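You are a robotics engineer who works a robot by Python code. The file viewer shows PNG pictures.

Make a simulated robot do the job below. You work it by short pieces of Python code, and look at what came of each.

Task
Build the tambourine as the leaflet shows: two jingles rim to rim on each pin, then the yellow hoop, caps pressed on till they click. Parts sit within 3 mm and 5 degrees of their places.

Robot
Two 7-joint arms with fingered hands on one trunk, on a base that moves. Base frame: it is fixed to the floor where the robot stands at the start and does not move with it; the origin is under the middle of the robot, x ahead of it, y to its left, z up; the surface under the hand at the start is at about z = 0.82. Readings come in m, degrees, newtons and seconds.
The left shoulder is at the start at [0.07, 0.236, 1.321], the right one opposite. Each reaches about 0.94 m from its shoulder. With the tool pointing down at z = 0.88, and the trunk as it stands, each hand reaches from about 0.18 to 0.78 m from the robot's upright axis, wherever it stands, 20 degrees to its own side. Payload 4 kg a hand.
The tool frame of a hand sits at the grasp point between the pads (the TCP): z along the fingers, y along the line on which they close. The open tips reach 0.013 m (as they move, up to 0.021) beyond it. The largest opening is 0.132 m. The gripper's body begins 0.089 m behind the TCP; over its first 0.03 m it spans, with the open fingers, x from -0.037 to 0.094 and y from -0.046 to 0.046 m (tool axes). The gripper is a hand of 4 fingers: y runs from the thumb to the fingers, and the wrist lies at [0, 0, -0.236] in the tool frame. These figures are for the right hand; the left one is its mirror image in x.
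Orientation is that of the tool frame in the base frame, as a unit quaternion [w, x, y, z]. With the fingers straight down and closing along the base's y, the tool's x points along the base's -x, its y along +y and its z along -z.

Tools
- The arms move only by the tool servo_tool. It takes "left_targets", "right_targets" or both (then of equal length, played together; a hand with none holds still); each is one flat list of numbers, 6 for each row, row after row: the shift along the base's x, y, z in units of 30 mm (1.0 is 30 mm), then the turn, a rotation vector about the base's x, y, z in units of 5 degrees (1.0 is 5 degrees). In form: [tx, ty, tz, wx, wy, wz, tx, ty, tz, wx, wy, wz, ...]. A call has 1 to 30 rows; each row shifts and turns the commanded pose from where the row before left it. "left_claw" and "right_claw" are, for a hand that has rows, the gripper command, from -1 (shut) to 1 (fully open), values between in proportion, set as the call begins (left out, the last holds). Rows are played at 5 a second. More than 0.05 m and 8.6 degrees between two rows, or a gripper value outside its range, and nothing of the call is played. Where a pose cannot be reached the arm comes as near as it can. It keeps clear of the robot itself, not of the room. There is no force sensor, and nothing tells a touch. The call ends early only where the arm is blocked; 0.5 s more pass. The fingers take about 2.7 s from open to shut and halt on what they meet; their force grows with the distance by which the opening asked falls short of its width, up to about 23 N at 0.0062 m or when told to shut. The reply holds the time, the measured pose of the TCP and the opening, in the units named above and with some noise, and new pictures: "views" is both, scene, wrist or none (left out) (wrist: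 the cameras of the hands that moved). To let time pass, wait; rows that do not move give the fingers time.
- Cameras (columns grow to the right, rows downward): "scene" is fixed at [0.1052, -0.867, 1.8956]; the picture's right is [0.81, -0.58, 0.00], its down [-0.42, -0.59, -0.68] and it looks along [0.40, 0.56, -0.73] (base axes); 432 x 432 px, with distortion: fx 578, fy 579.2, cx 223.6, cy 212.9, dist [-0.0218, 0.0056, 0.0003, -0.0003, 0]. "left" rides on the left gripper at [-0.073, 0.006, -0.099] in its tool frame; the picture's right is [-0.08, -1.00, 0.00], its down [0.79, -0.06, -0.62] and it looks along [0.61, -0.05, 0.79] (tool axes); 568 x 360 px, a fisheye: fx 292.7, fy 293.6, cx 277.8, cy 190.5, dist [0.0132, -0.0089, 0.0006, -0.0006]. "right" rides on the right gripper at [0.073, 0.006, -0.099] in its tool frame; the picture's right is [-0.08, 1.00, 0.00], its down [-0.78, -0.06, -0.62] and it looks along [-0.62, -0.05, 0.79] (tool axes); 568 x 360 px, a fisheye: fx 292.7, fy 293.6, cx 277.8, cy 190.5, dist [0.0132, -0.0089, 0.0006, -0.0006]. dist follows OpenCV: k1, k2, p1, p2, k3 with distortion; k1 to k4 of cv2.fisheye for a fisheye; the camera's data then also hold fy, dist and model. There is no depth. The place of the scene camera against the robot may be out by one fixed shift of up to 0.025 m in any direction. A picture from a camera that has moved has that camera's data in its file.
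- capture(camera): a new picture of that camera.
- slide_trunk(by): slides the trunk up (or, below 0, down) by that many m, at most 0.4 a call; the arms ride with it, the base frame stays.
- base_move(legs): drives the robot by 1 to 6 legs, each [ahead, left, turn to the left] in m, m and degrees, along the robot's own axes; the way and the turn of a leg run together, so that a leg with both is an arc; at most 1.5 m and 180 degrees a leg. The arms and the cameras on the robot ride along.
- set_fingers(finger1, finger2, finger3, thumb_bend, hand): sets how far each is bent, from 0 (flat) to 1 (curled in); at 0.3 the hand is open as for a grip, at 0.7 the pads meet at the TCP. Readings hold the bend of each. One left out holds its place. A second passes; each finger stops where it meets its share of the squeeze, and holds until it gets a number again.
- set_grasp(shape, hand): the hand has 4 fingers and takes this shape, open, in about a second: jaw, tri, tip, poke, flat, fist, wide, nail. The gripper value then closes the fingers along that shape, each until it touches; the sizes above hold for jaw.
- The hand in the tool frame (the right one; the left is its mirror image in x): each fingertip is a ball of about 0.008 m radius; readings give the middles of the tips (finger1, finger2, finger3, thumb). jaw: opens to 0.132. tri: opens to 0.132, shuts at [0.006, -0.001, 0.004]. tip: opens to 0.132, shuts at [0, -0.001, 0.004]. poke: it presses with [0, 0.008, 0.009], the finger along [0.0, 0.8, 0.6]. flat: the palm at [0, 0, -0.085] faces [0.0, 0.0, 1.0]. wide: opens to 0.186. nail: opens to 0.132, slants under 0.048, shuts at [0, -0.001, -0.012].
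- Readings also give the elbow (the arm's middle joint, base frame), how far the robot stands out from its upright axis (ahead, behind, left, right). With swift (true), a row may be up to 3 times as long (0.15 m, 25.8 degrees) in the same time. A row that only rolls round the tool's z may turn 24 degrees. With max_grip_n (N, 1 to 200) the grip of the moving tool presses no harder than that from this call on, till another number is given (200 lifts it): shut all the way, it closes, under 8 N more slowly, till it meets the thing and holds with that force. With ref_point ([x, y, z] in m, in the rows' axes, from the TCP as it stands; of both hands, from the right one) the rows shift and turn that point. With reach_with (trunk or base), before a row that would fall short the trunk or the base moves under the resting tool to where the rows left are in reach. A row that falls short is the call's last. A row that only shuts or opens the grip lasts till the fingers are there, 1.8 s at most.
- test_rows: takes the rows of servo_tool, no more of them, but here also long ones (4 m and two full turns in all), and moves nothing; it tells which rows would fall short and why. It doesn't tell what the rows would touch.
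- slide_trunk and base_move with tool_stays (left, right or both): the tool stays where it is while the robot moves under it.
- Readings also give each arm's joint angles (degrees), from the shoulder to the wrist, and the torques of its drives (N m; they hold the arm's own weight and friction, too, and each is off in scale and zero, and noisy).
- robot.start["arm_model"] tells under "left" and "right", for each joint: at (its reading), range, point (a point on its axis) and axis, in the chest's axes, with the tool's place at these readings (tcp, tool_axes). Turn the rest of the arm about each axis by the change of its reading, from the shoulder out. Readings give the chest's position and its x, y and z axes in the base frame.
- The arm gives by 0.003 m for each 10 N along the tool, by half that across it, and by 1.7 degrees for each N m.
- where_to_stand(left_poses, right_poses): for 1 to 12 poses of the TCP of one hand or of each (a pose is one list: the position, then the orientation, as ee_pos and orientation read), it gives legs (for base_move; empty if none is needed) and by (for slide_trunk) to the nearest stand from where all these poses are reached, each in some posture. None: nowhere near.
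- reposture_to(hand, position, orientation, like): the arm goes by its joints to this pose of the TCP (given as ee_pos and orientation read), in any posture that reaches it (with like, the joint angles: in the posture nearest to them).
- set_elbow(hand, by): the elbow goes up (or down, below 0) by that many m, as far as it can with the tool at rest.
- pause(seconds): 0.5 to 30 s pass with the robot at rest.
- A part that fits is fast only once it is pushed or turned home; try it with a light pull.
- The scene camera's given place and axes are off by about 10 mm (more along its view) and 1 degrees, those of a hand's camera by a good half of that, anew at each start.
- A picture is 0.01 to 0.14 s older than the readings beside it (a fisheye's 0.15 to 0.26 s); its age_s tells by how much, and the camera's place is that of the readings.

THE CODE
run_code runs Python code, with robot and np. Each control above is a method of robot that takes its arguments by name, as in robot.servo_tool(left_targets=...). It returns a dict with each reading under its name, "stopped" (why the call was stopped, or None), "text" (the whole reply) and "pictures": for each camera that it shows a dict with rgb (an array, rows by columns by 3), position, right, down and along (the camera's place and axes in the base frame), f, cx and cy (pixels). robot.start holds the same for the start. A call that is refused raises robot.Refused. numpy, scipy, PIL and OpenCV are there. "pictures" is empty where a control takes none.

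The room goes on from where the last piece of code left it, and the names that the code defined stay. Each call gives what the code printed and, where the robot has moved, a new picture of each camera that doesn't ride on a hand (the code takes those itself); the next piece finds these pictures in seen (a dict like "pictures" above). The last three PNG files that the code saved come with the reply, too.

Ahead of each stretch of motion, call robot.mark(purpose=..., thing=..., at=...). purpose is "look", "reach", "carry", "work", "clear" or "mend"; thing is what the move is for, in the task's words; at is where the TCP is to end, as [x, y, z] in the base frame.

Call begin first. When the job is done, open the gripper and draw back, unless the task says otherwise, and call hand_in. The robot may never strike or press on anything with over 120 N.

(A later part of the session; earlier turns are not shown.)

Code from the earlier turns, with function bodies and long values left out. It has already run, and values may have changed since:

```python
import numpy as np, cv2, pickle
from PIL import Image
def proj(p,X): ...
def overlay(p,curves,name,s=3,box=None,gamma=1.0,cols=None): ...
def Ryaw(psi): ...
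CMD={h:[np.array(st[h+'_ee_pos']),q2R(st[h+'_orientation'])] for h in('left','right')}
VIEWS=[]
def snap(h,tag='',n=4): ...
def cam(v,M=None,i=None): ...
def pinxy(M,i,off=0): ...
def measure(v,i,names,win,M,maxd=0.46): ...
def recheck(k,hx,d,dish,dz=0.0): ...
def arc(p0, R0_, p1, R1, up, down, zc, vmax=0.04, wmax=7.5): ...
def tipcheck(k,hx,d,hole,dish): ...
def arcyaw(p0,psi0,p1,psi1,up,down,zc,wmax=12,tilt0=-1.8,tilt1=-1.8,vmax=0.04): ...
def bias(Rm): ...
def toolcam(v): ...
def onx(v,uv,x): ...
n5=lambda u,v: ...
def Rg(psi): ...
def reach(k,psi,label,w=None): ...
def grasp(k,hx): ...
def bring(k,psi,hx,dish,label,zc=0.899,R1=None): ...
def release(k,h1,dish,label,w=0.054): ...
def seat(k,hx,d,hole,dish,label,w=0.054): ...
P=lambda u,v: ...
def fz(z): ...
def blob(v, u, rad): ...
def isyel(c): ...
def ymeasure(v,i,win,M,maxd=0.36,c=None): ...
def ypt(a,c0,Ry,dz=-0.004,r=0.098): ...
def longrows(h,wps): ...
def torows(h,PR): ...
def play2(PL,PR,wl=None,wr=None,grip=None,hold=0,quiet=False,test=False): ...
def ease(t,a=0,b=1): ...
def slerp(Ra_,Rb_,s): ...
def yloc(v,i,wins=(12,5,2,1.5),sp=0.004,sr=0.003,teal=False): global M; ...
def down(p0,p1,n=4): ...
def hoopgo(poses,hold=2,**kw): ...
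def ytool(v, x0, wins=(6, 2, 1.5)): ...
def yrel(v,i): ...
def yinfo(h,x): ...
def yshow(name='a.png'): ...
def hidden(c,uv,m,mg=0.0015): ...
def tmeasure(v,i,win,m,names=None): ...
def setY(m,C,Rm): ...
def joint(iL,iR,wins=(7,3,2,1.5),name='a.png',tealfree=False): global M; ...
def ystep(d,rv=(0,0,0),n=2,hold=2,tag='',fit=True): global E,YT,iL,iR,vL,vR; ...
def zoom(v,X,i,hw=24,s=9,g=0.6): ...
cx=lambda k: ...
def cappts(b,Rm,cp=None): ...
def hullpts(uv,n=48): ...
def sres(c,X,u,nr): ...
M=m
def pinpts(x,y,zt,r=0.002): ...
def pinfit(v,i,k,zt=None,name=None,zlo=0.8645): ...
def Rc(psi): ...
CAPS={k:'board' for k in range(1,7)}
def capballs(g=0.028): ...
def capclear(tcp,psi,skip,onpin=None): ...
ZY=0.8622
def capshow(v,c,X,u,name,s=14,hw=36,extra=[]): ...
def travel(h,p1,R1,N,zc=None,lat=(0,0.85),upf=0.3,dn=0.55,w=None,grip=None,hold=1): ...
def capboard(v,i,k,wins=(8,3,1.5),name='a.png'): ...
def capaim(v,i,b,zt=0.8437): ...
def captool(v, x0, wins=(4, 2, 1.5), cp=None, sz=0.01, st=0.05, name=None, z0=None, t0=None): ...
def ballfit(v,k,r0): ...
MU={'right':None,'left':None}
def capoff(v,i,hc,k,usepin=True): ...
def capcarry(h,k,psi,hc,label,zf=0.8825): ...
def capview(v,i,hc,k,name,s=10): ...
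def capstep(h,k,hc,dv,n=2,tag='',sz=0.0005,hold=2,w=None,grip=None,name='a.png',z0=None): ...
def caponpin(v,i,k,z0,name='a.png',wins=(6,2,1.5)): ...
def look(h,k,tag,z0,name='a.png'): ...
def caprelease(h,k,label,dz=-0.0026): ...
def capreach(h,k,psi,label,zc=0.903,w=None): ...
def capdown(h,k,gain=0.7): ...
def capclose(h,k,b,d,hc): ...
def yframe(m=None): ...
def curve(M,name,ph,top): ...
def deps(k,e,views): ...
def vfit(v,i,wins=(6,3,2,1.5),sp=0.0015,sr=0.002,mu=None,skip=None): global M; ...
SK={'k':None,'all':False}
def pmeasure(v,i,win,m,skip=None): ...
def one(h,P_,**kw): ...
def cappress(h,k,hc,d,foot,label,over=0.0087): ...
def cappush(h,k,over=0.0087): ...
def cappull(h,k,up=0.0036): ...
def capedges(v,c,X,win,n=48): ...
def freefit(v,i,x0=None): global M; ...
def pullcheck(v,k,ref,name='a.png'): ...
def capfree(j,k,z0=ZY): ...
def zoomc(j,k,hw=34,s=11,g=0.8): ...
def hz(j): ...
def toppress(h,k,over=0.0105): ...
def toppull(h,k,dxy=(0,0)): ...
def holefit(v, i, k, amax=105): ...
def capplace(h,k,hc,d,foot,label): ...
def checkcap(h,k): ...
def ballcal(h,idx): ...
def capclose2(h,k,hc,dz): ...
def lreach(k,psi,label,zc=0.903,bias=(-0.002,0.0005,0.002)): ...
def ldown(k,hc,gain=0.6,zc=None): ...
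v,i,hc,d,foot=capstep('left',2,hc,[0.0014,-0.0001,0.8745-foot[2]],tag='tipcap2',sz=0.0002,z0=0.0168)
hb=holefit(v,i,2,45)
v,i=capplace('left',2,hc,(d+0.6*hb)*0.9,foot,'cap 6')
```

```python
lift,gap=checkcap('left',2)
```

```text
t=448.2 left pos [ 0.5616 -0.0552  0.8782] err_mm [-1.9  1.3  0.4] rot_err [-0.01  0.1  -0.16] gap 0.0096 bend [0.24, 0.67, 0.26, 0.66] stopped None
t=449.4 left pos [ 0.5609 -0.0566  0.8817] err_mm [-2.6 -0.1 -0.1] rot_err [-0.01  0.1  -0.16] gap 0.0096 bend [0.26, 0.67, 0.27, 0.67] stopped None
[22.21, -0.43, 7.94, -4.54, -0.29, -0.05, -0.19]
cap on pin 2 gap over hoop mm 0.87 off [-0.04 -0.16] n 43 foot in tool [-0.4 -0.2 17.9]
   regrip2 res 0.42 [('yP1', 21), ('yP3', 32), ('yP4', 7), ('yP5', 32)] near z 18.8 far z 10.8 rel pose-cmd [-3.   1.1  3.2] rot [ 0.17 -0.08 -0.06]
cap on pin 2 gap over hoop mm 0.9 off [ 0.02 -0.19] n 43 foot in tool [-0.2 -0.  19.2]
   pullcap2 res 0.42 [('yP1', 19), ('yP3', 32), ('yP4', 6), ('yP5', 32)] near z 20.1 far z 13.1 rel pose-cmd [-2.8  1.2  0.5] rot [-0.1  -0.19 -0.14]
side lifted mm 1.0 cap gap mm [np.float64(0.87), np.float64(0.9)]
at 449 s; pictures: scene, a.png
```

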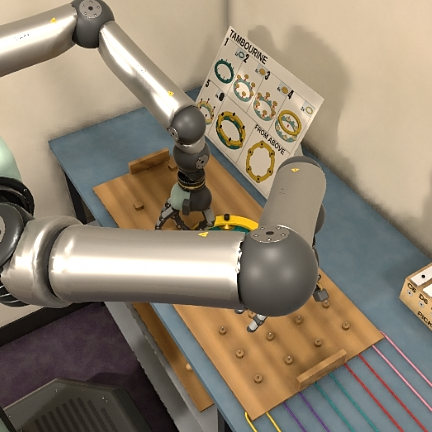

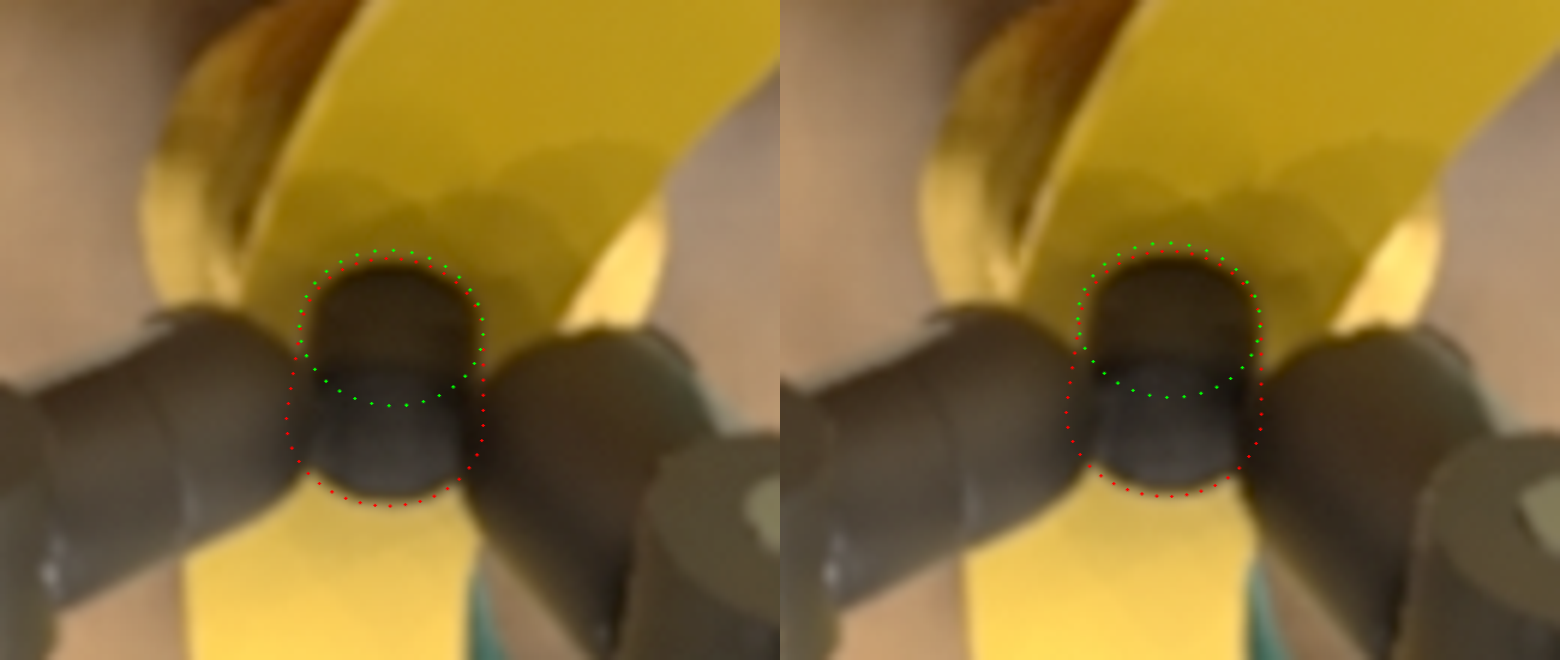

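```python
import cv2
va,vb=VIEWS[-2],VIEWS[-1]; ia,ib=len(VIEWS)-2,len(VIEWS)-1
A=va['rgb'];B=vb['rgb']
ga=cv2.cvtColor(A,cv2.COLOR_RGB2GRAY); gb=cv2.cvtColor(B,cv2.COLOR_RGB2GRAY)
pts=cv2.goodFeaturesToTrack(ga,150,0.01,9)
p2,st,er=cv2.calcOpticalFlowPyrLK(ga,gb,pts,None,winSize=(15,15),maxLevel=1)
im=Image.fromarray(B).resize((1704,1080),Image.BICUBIC); from PIL import ImageDraw; dr=ImageDraw.Draw(im)
for p,q,s in zip(pts[:,0],p2[:,0],st[:,0]):
    if s:
        dd=q-p; dr.line([tuple(p*3),tuple((p+dd*8)*3)],fill=(255,0,0),width=2); dr.ellipse([p[0]*3-2,p[1]*3-2,p[0]*3+2,p[1]*3+2],fill=(0,0,255)); dr.text(tuple(p*3+4),f'{np.hypot(*dd):.1f}',fill=(255,255,255))
im.save('b.png')
c=cam(va,M,ia)
for nm,X in (('pin2 hoop',np.r_[pinxy(M,2),ZY]),('cap1',np.r_[pinxy(M,1),ZY]),('cap3',np.r_[pinxy(M,3),ZY]),('cap5',np.r_[pinxy(M,5),ZY]),('block',np.array([0.517,0.129,0.841])),('peg',np.array([0.6,-0.33,0.84]))):
    u=proj(c,X)[0]; u2=proj(c,X-[0,0,0.001])[0]; print(nm,u.round(),'px per mm of rise',(u2-u).round(2))
```

```text
pin2 hoop [278. 164.] px per mm of rise [ 0.1  -1.17]
cap1 [463.  40.] px per mm of rise [-1.18 -0.47]
cap3 [304. 286.] px per mm of rise [-0.02 -1.21]
cap5 [521. 250.] px per mm of rise [-0.56 -0.96]
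block [ 9. -0.] px per mm of rise [ 1.14 -0.29]
peg [482. 299.] px per mm of rise [-0.3  -0.75]
at 449 s; pictures: b.png
```

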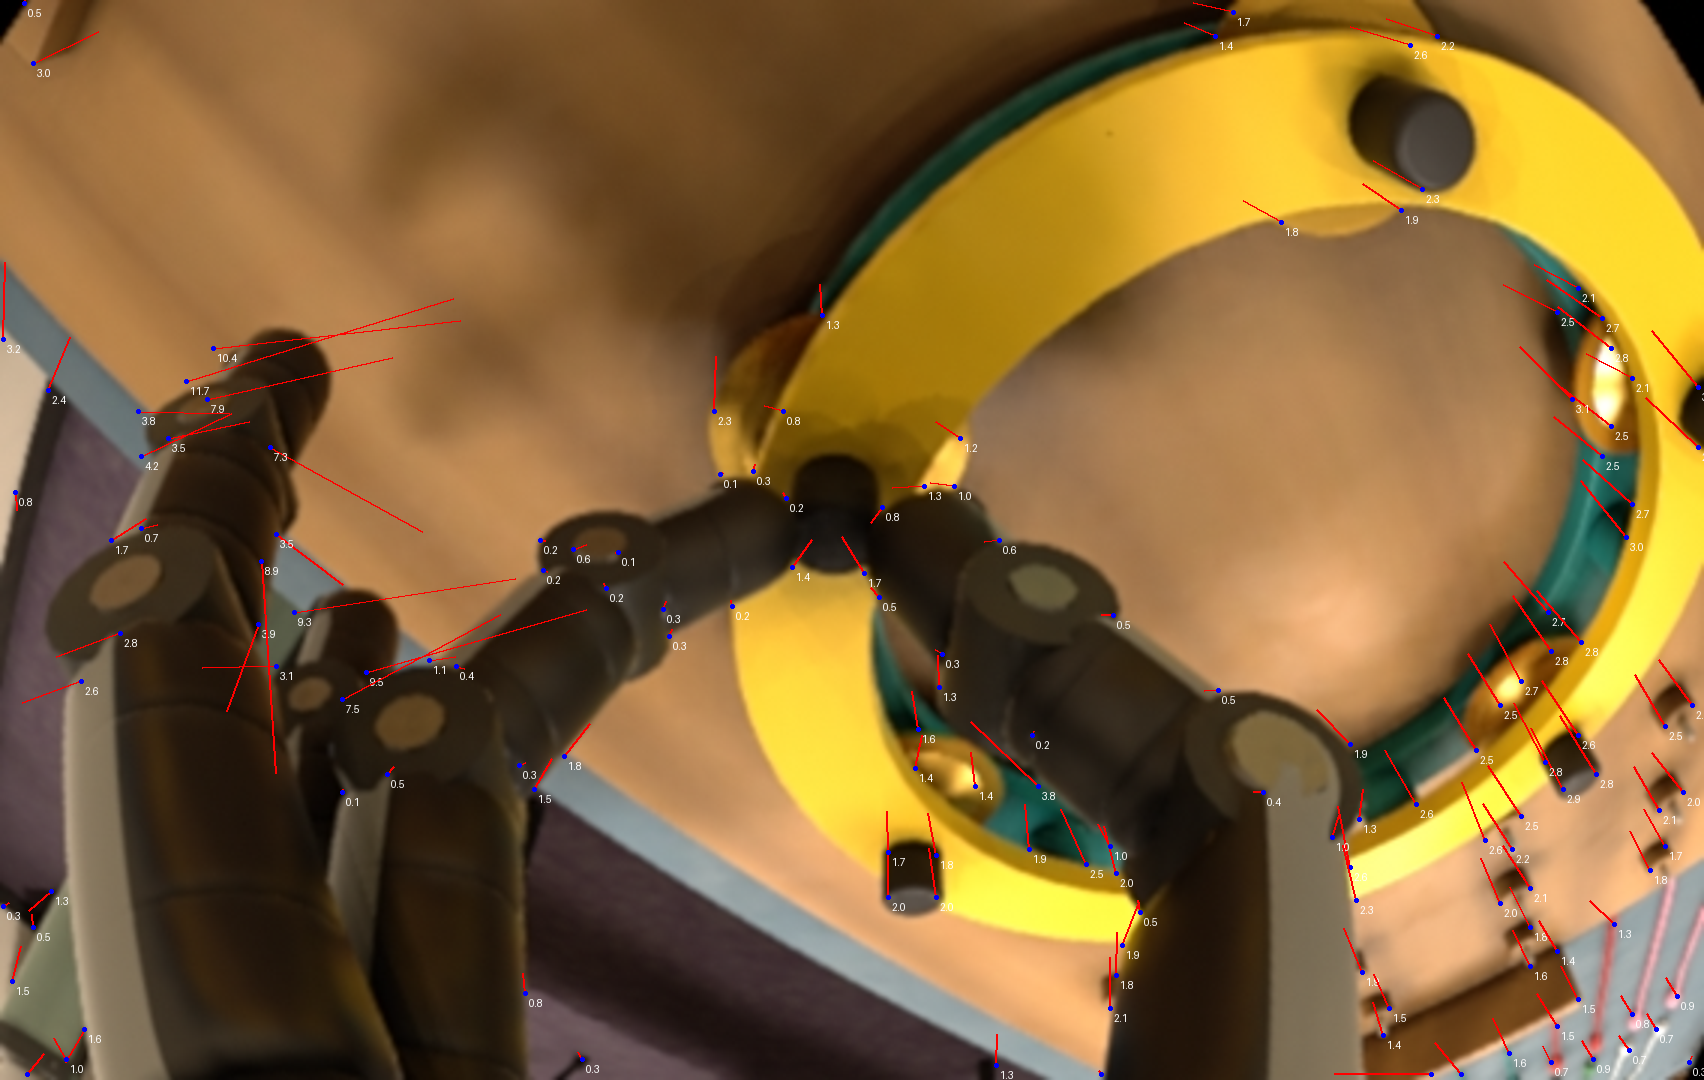

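```python
v,i,x=caprelease('left',2,'cap 6',dz=-0.0034); CAPS[3]='on'; SK.update(k=None,all=False)
print(CMD['left'][0])
```

```text
t=451.7 left pos [ 0.5599 -0.0563  0.8802] err_mm [-3.6  0.2  1.8] rot_err [-0.01  0.1  -0.16] gap 0.0268 bend [0.02, 0.61, 0.02, 0.62] stopped None
view 203 relcap2 n 309 [('yP1', 21), ('yP3', 32), ('yP5', 32)] res 0.37 dv [-0.1  1.5  0.7  3.1  1.2 -0. ] true-cmd [-3.   1.2  3.4] z 0.8818 hoop 0.6046 -0.1422 -3.2
cap on pin 2 gap over hoop mm 0.78 off [ 0.05 -0.32] n 64 foot in tool [-0.2 -0.4 18.8]
   tips [[-0.0001, 0.0234, 0.0063], [-0.0001, -0.0244, 0.0042]] torques [20.95, -0.03, 7.61, -4.37, -0.44, 0.07, -0.21]
[ 0.5635 -0.0565  0.8784]
at 452 s; pictures: scene, a.png
```

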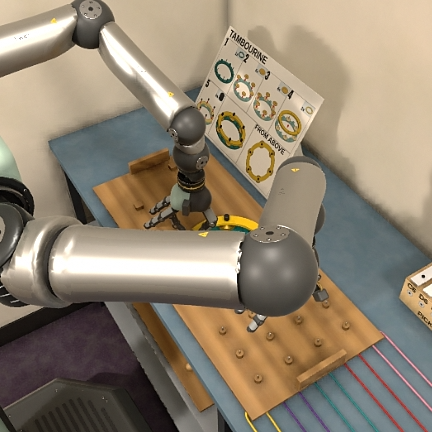

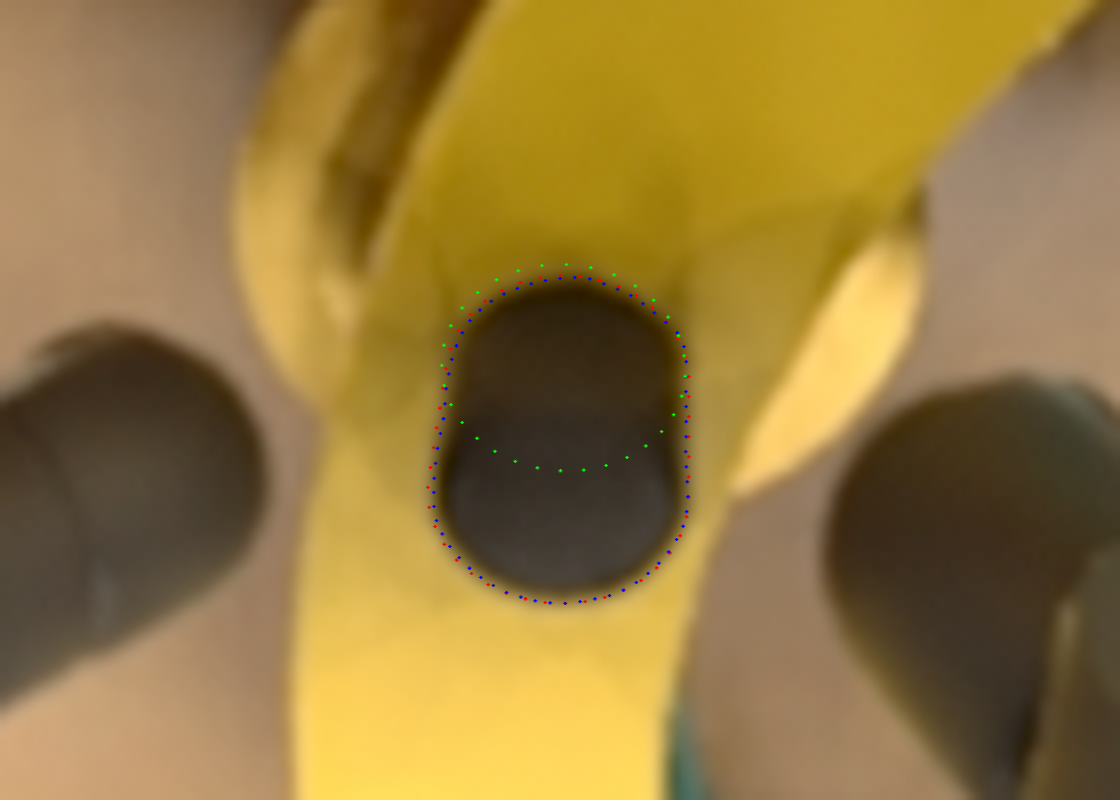

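```python
pl=np.array([0.58,0.02,1.02]); Rl=Ryaw(80); pr=np.array([0.55,-0.39,1.02])
p0,R0_=CMD['left']; q0,Rq=CMD['right']; N=12; S=np.arange(1,N+1)/N
PL=[(np.r_[p0[:2]+(pl-p0)[:2]*ease(s,0.15,1),p0[2]+(pl[2]-p0[2])*np.sin(np.pi/2*s)],slerp(R0_,Rl,ease(s,0.15,1))) for s in S]
PR=[(q0+(pr-q0)*ease(s,0,1),Rq) for s in S]
play2(PL,PR,test=True)
robot.mark(purpose='clear',thing='tambourine',at=[float(x) for x in pl])
r=play2(PL,PR,wl=0.132,wr=0.132,grip=20,hold=2)
vl=snap('left','finalL'); vr=snap('right','finalR')
Image.fromarray(vl['rgb']).resize((1704,1080),Image.BICUBIC).save('a.png'); Image.fromarray(vr['rgb']).resize((1704,1080),Image.BICUBIC).save('b.png')
```

```text
every row is in reach
left fingertips at the last pose, as now bent (base frame): [[0.481, 0.062, 1.033], [0.555, 0.026, 1.015], [0.474, 0.017, 1.032], [0.601, 0.017, 1.017]]
right fingertips at the last pose, as now bent (base frame): [[0.449, -0.404, 1.03], [0.53, -0.388, 1.013], [0.454, -0.358, 1.028], [0.576, -0.392, 1.014]]
t=454.6 left pos [0.578  0.0217 1.0221] err_mm [-2.   1.7  2.1] rot_err [ 0.24 -0.1  -0.14] gap 0.1322 bend [0.02, 0.3, 0.02, 0.3] stopped None
t=454.6 right pos [ 0.5527 -0.3906  1.0162] err_mm [ 2.7 -0.6 -3.8] rot_err [ 0.08  0.08 -0.27] gap 0.1306 bend [0.01, 0.3, 0.02, 0.29] stopped None
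at 455 s; pictures: scene, a.png, b.png
```

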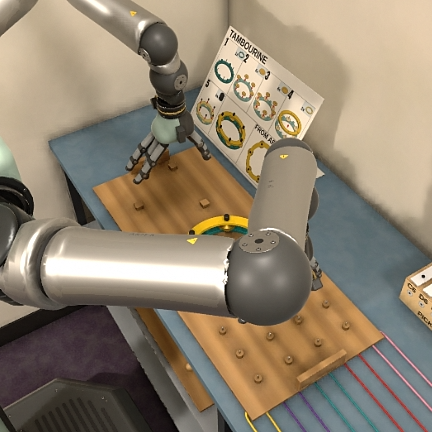

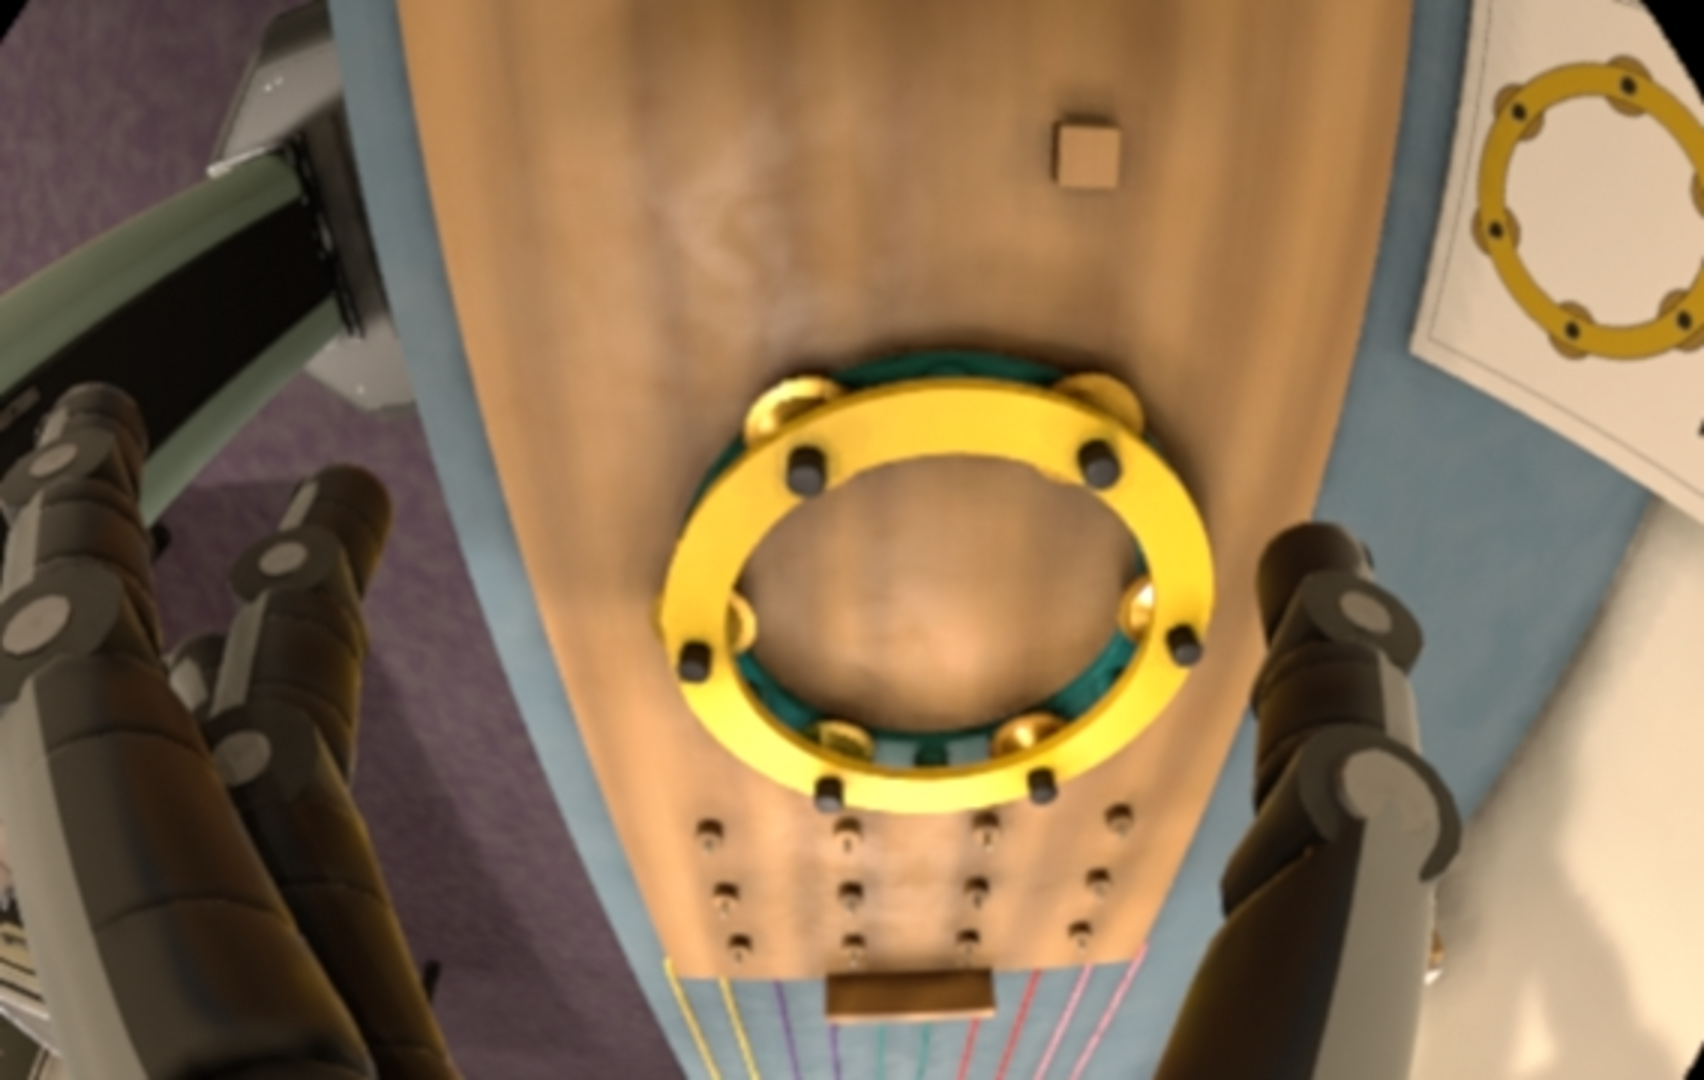

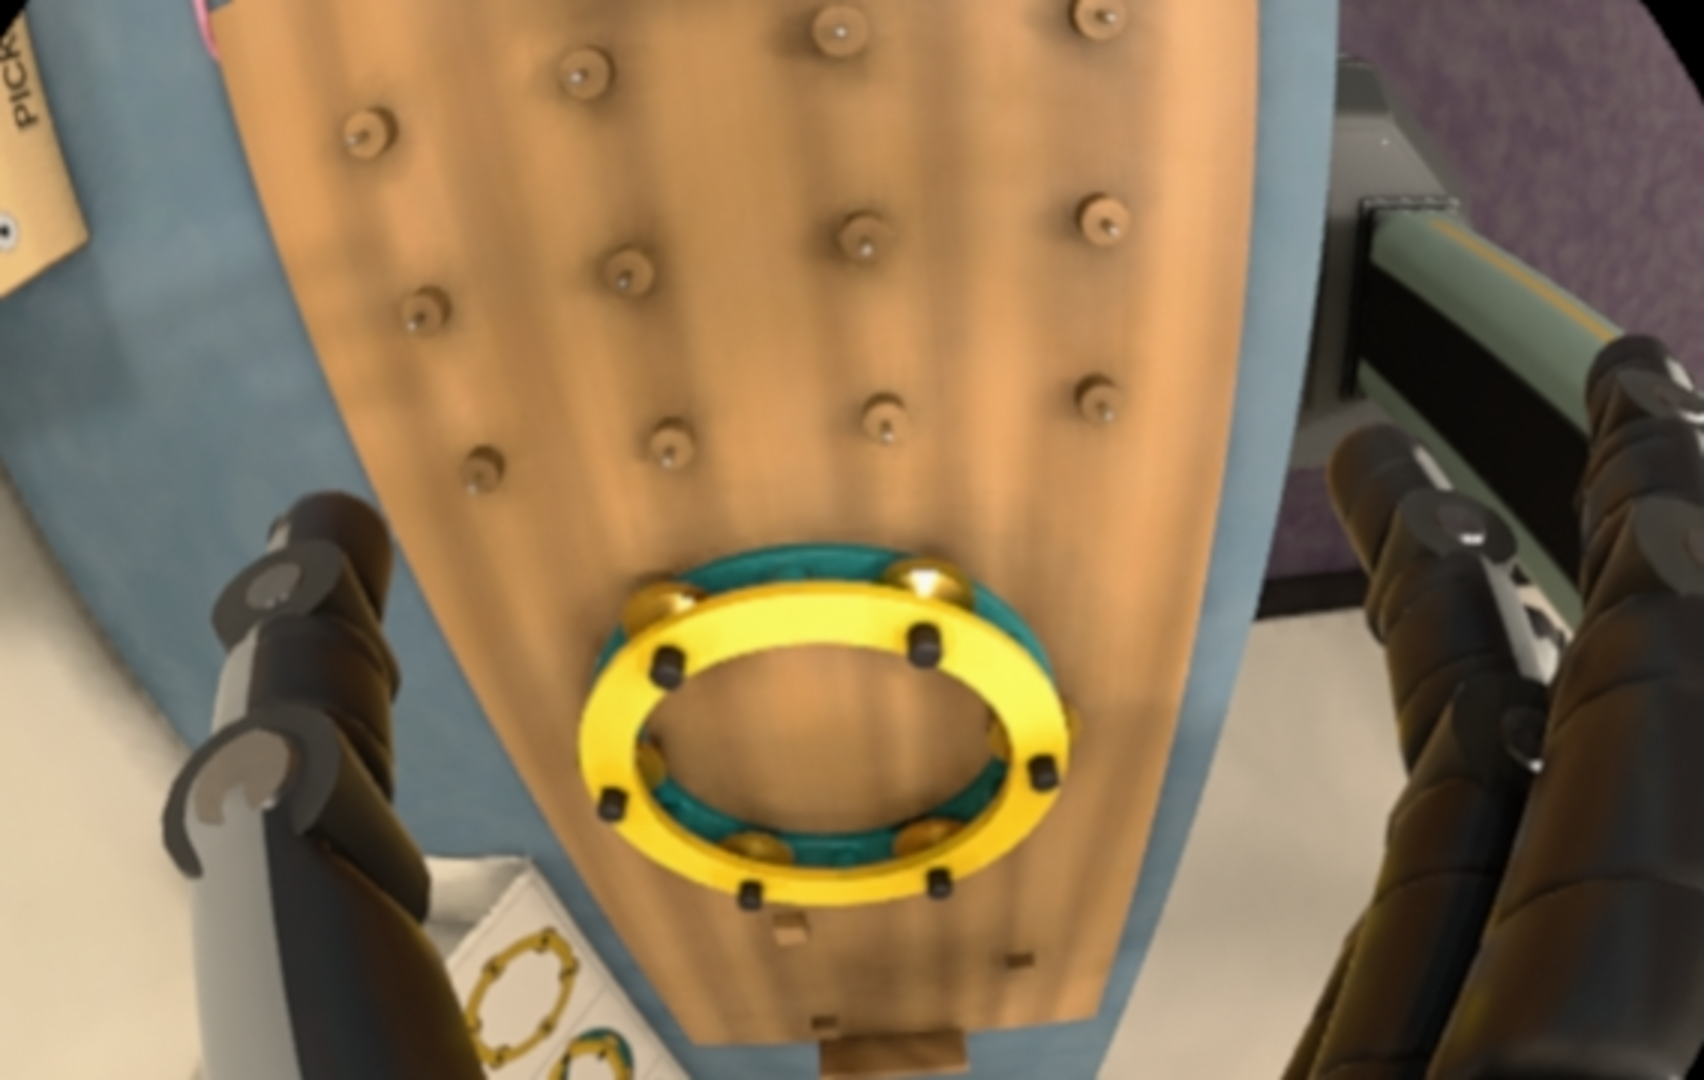

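```python
outs=[]
for v in (snap('left','finalL2'),snap('right','finalR2')):
    i=[j for j,w in enumerate(VIEWS) if w is v][0]; h=v['hand']
    try:
        E=vfit(v,i,mu=MU[h],sr=0.005); v['E']=E
        e=freefit(v,i,[M[f'v{i}_{q}'] for q in range(6)]); print('free res',e)
    except Exception as ex: print('fit',ex)
    for k in range(6):
        try: caponpin(v,i,k,ZY+0.0003,None,wins=(3,2,1.5))
        except Exception as ex: print(k,ex)
    c=cam(v,M,i); u0=proj(c,[M['tx'],M['ty'],0.85])[0].round()
    cur=[hullpts(proj(c,cappts(np.r_[pinxy(M,k),ZY],np.eye(3))),20)[0] for k in range(6)]
    outs.append(overlay(v,cur,None,s=6,box=(u0[0]-105,u0[1]-85,u0[0]+105,u0[1]+85),gamma=0.8,cols=[(255,0,0)]*6))
Image.fromarray(outs[0]).save('a.png'); Image.fromarray(outs[1]).save('b.png')
s=robot.capture(camera='scene')['pictures']['scene']['rgb']; s0=robot.start['pictures']['scene']['rgb']
Image.fromarray(np.hstack([s0,s])).resize((1728,864),Image.BICUBIC).save('c.png')
```

```text
view 206 finalL2 n 119 [('yP2', 32)] res 0.2 dv [-0.3  0.8 -0.4  2.   2.1  0.6] true-cmd [-3.   1.2  2.3] z 1.0223 hoop 0.6047 -0.1423 -3.16
free res 0.21381370829189017
cap on pin 0 gap over hoop mm 1.42 off [ 0.01 -0.02] n 64 foot in tool [ 146.  -152.5  158.9]
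cap on pin 1 gap over hoop mm 0.13 off [-0.01 -0.05] n 64 foot in tool [ 67.1 -94.  159.4]
cap on pin 2 gap over hoop mm 1.01 off [ 0.05 -0.06] n 64 foot in tool [ 78.4   3.5 158.3]
cap on pin 3 gap over hoop mm 0.81 off [ 0.07 -0.04] n 64 foot in tool [168.5  42.5 159. ]
cap on pin 4 gap over hoop mm 2.78 off [ 0.13 -0.03] n 64 foot in tool [247.3 -16.1 157.8]
cap on pin 5 gap over hoop mm 2.61 off [ 0.01 -0.01] n 64 foot in tool [ 236.1 -113.5  158.2]
view 207 finalR2 n 16 [] res 0.07 dv [ 1.3  1.6 -1.2  1.2 -0.6  0.5] true-cmd [ 3.6  0.6 -0.8] z 1.0192 hoop 0.6047 -0.1423 -3.16
free res 0.09253852552548059
cap on pin 0 gap over hoop mm -0.67 off [0.01 0.02] n 64 foot in tool [-254.2 -126.8  156.4]
cap on pin 1 gap over hoop mm -1.42 off [0.02 0.01] n 64 foot in tool [-337.5  -74.8  156.4]
cap on pin 2 gap over hoop mm -1.17 off [-0.02  0.01] n 64 foot in tool [-334.2   23.4  156.6]
cap on pin 3 gap over hoop mm -0.32 off [-0.    0.02] n 64 foot in tool [-247.5   69.5  157. ]
cap on pin 4 gap over hoop mm 0.54 off [0.09 0.03] n 64 foot in tool [-164.2   17.4  156.9]
cap on pin 5 gap over hoop mm 0.41 off [ 0.08 -0.01] n 64 foot in tool [-167.5  -80.7  156.6]
at 455 s; pictures: a.png, b.png, c.png
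```

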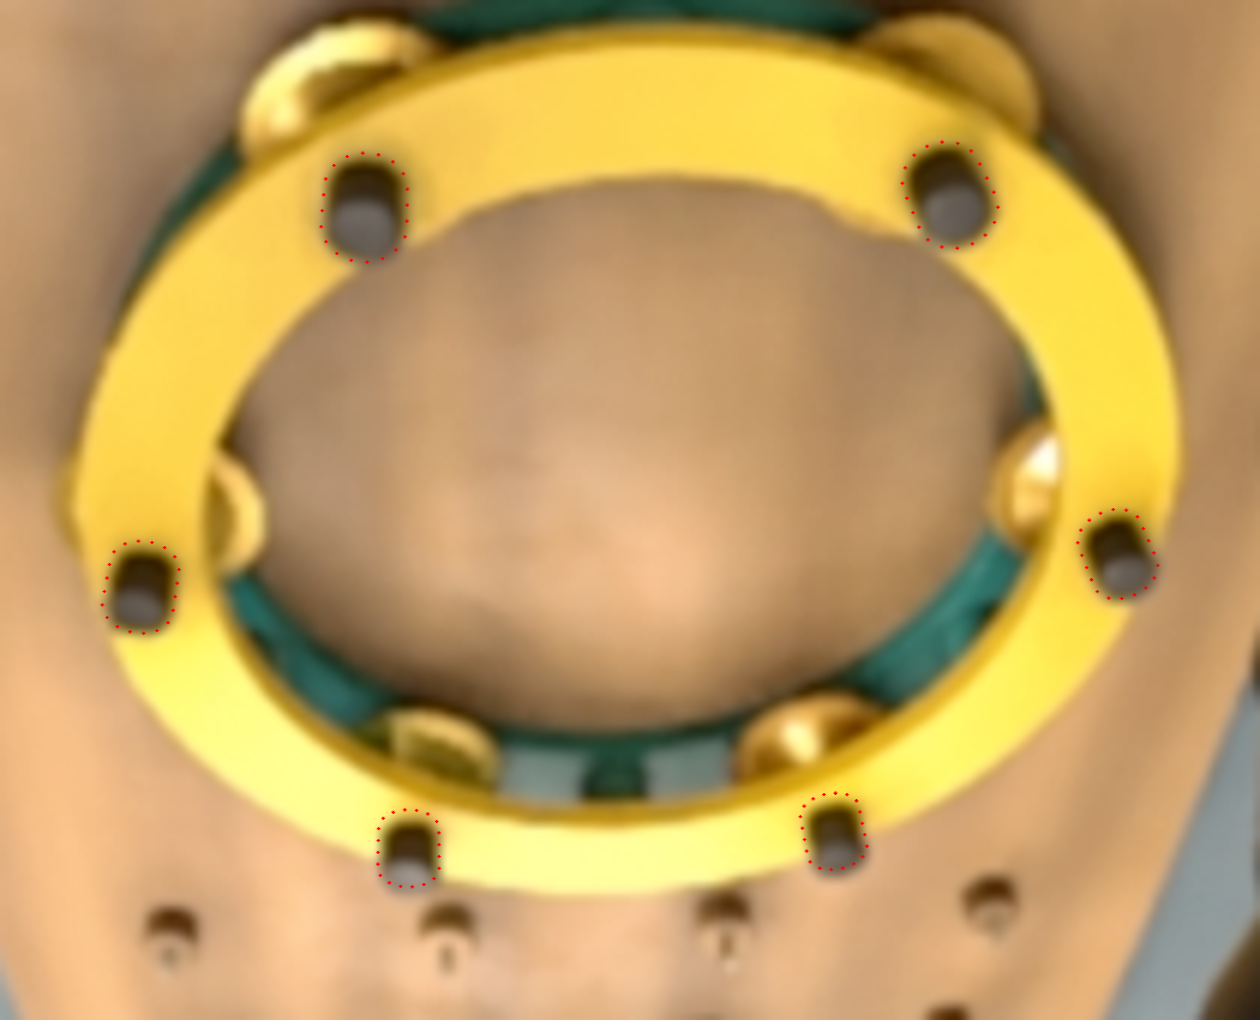

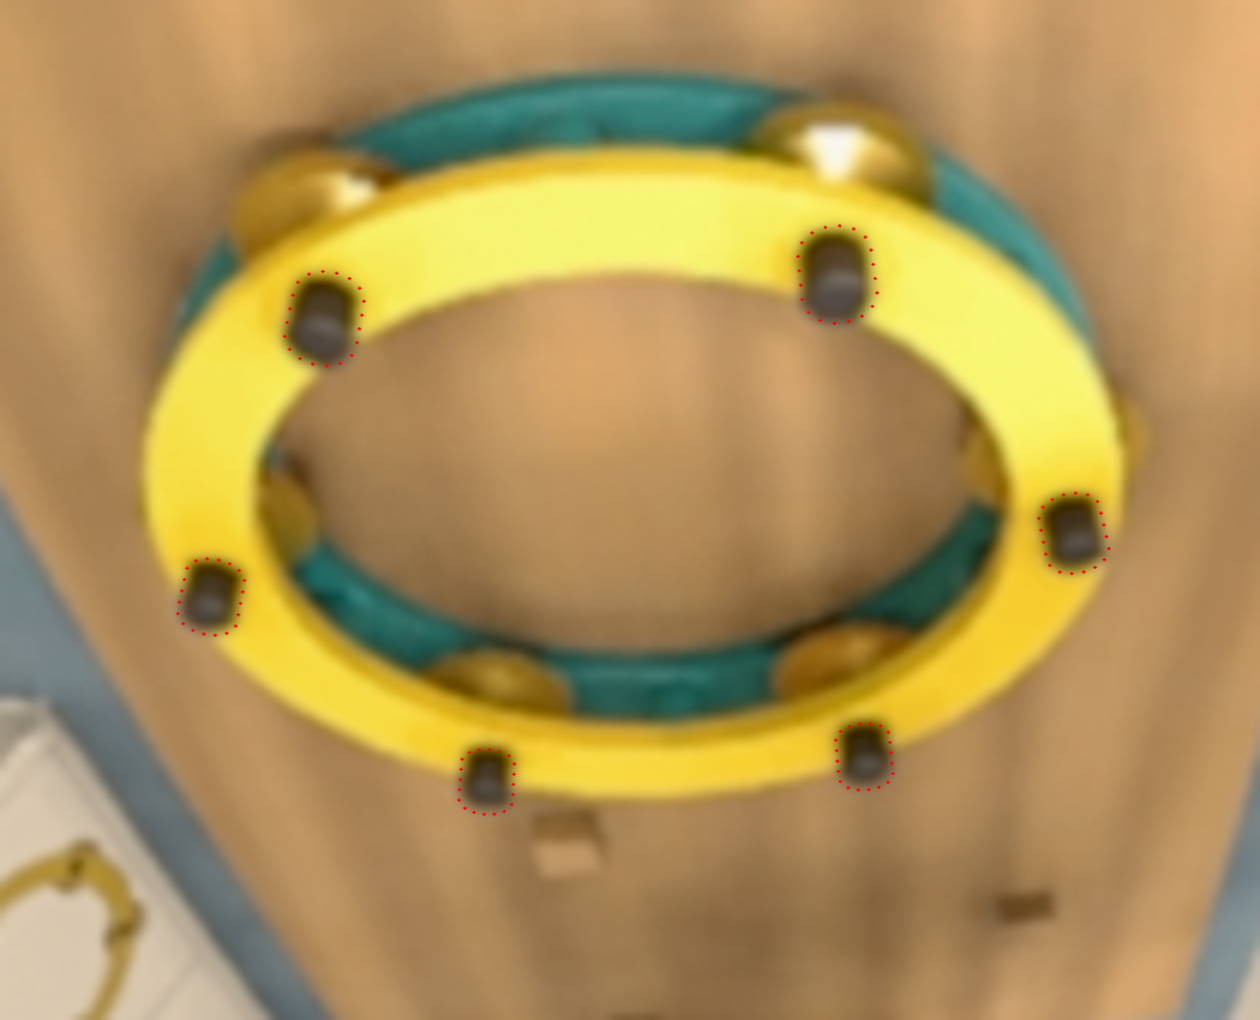

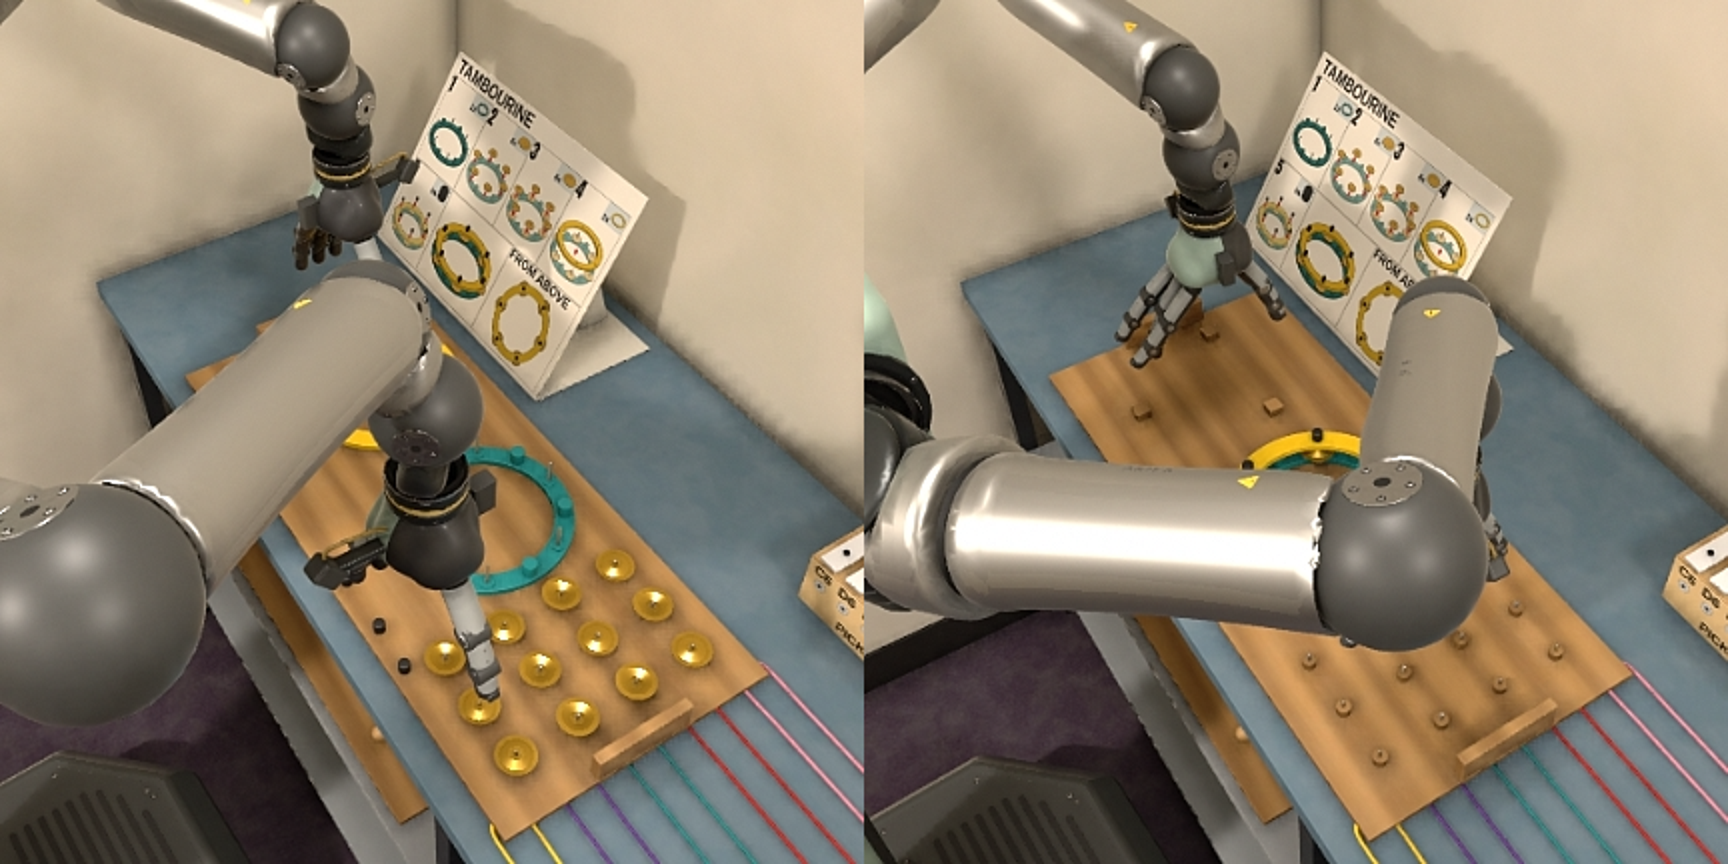

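Request:
hand_in()

```text
Handed in.
```

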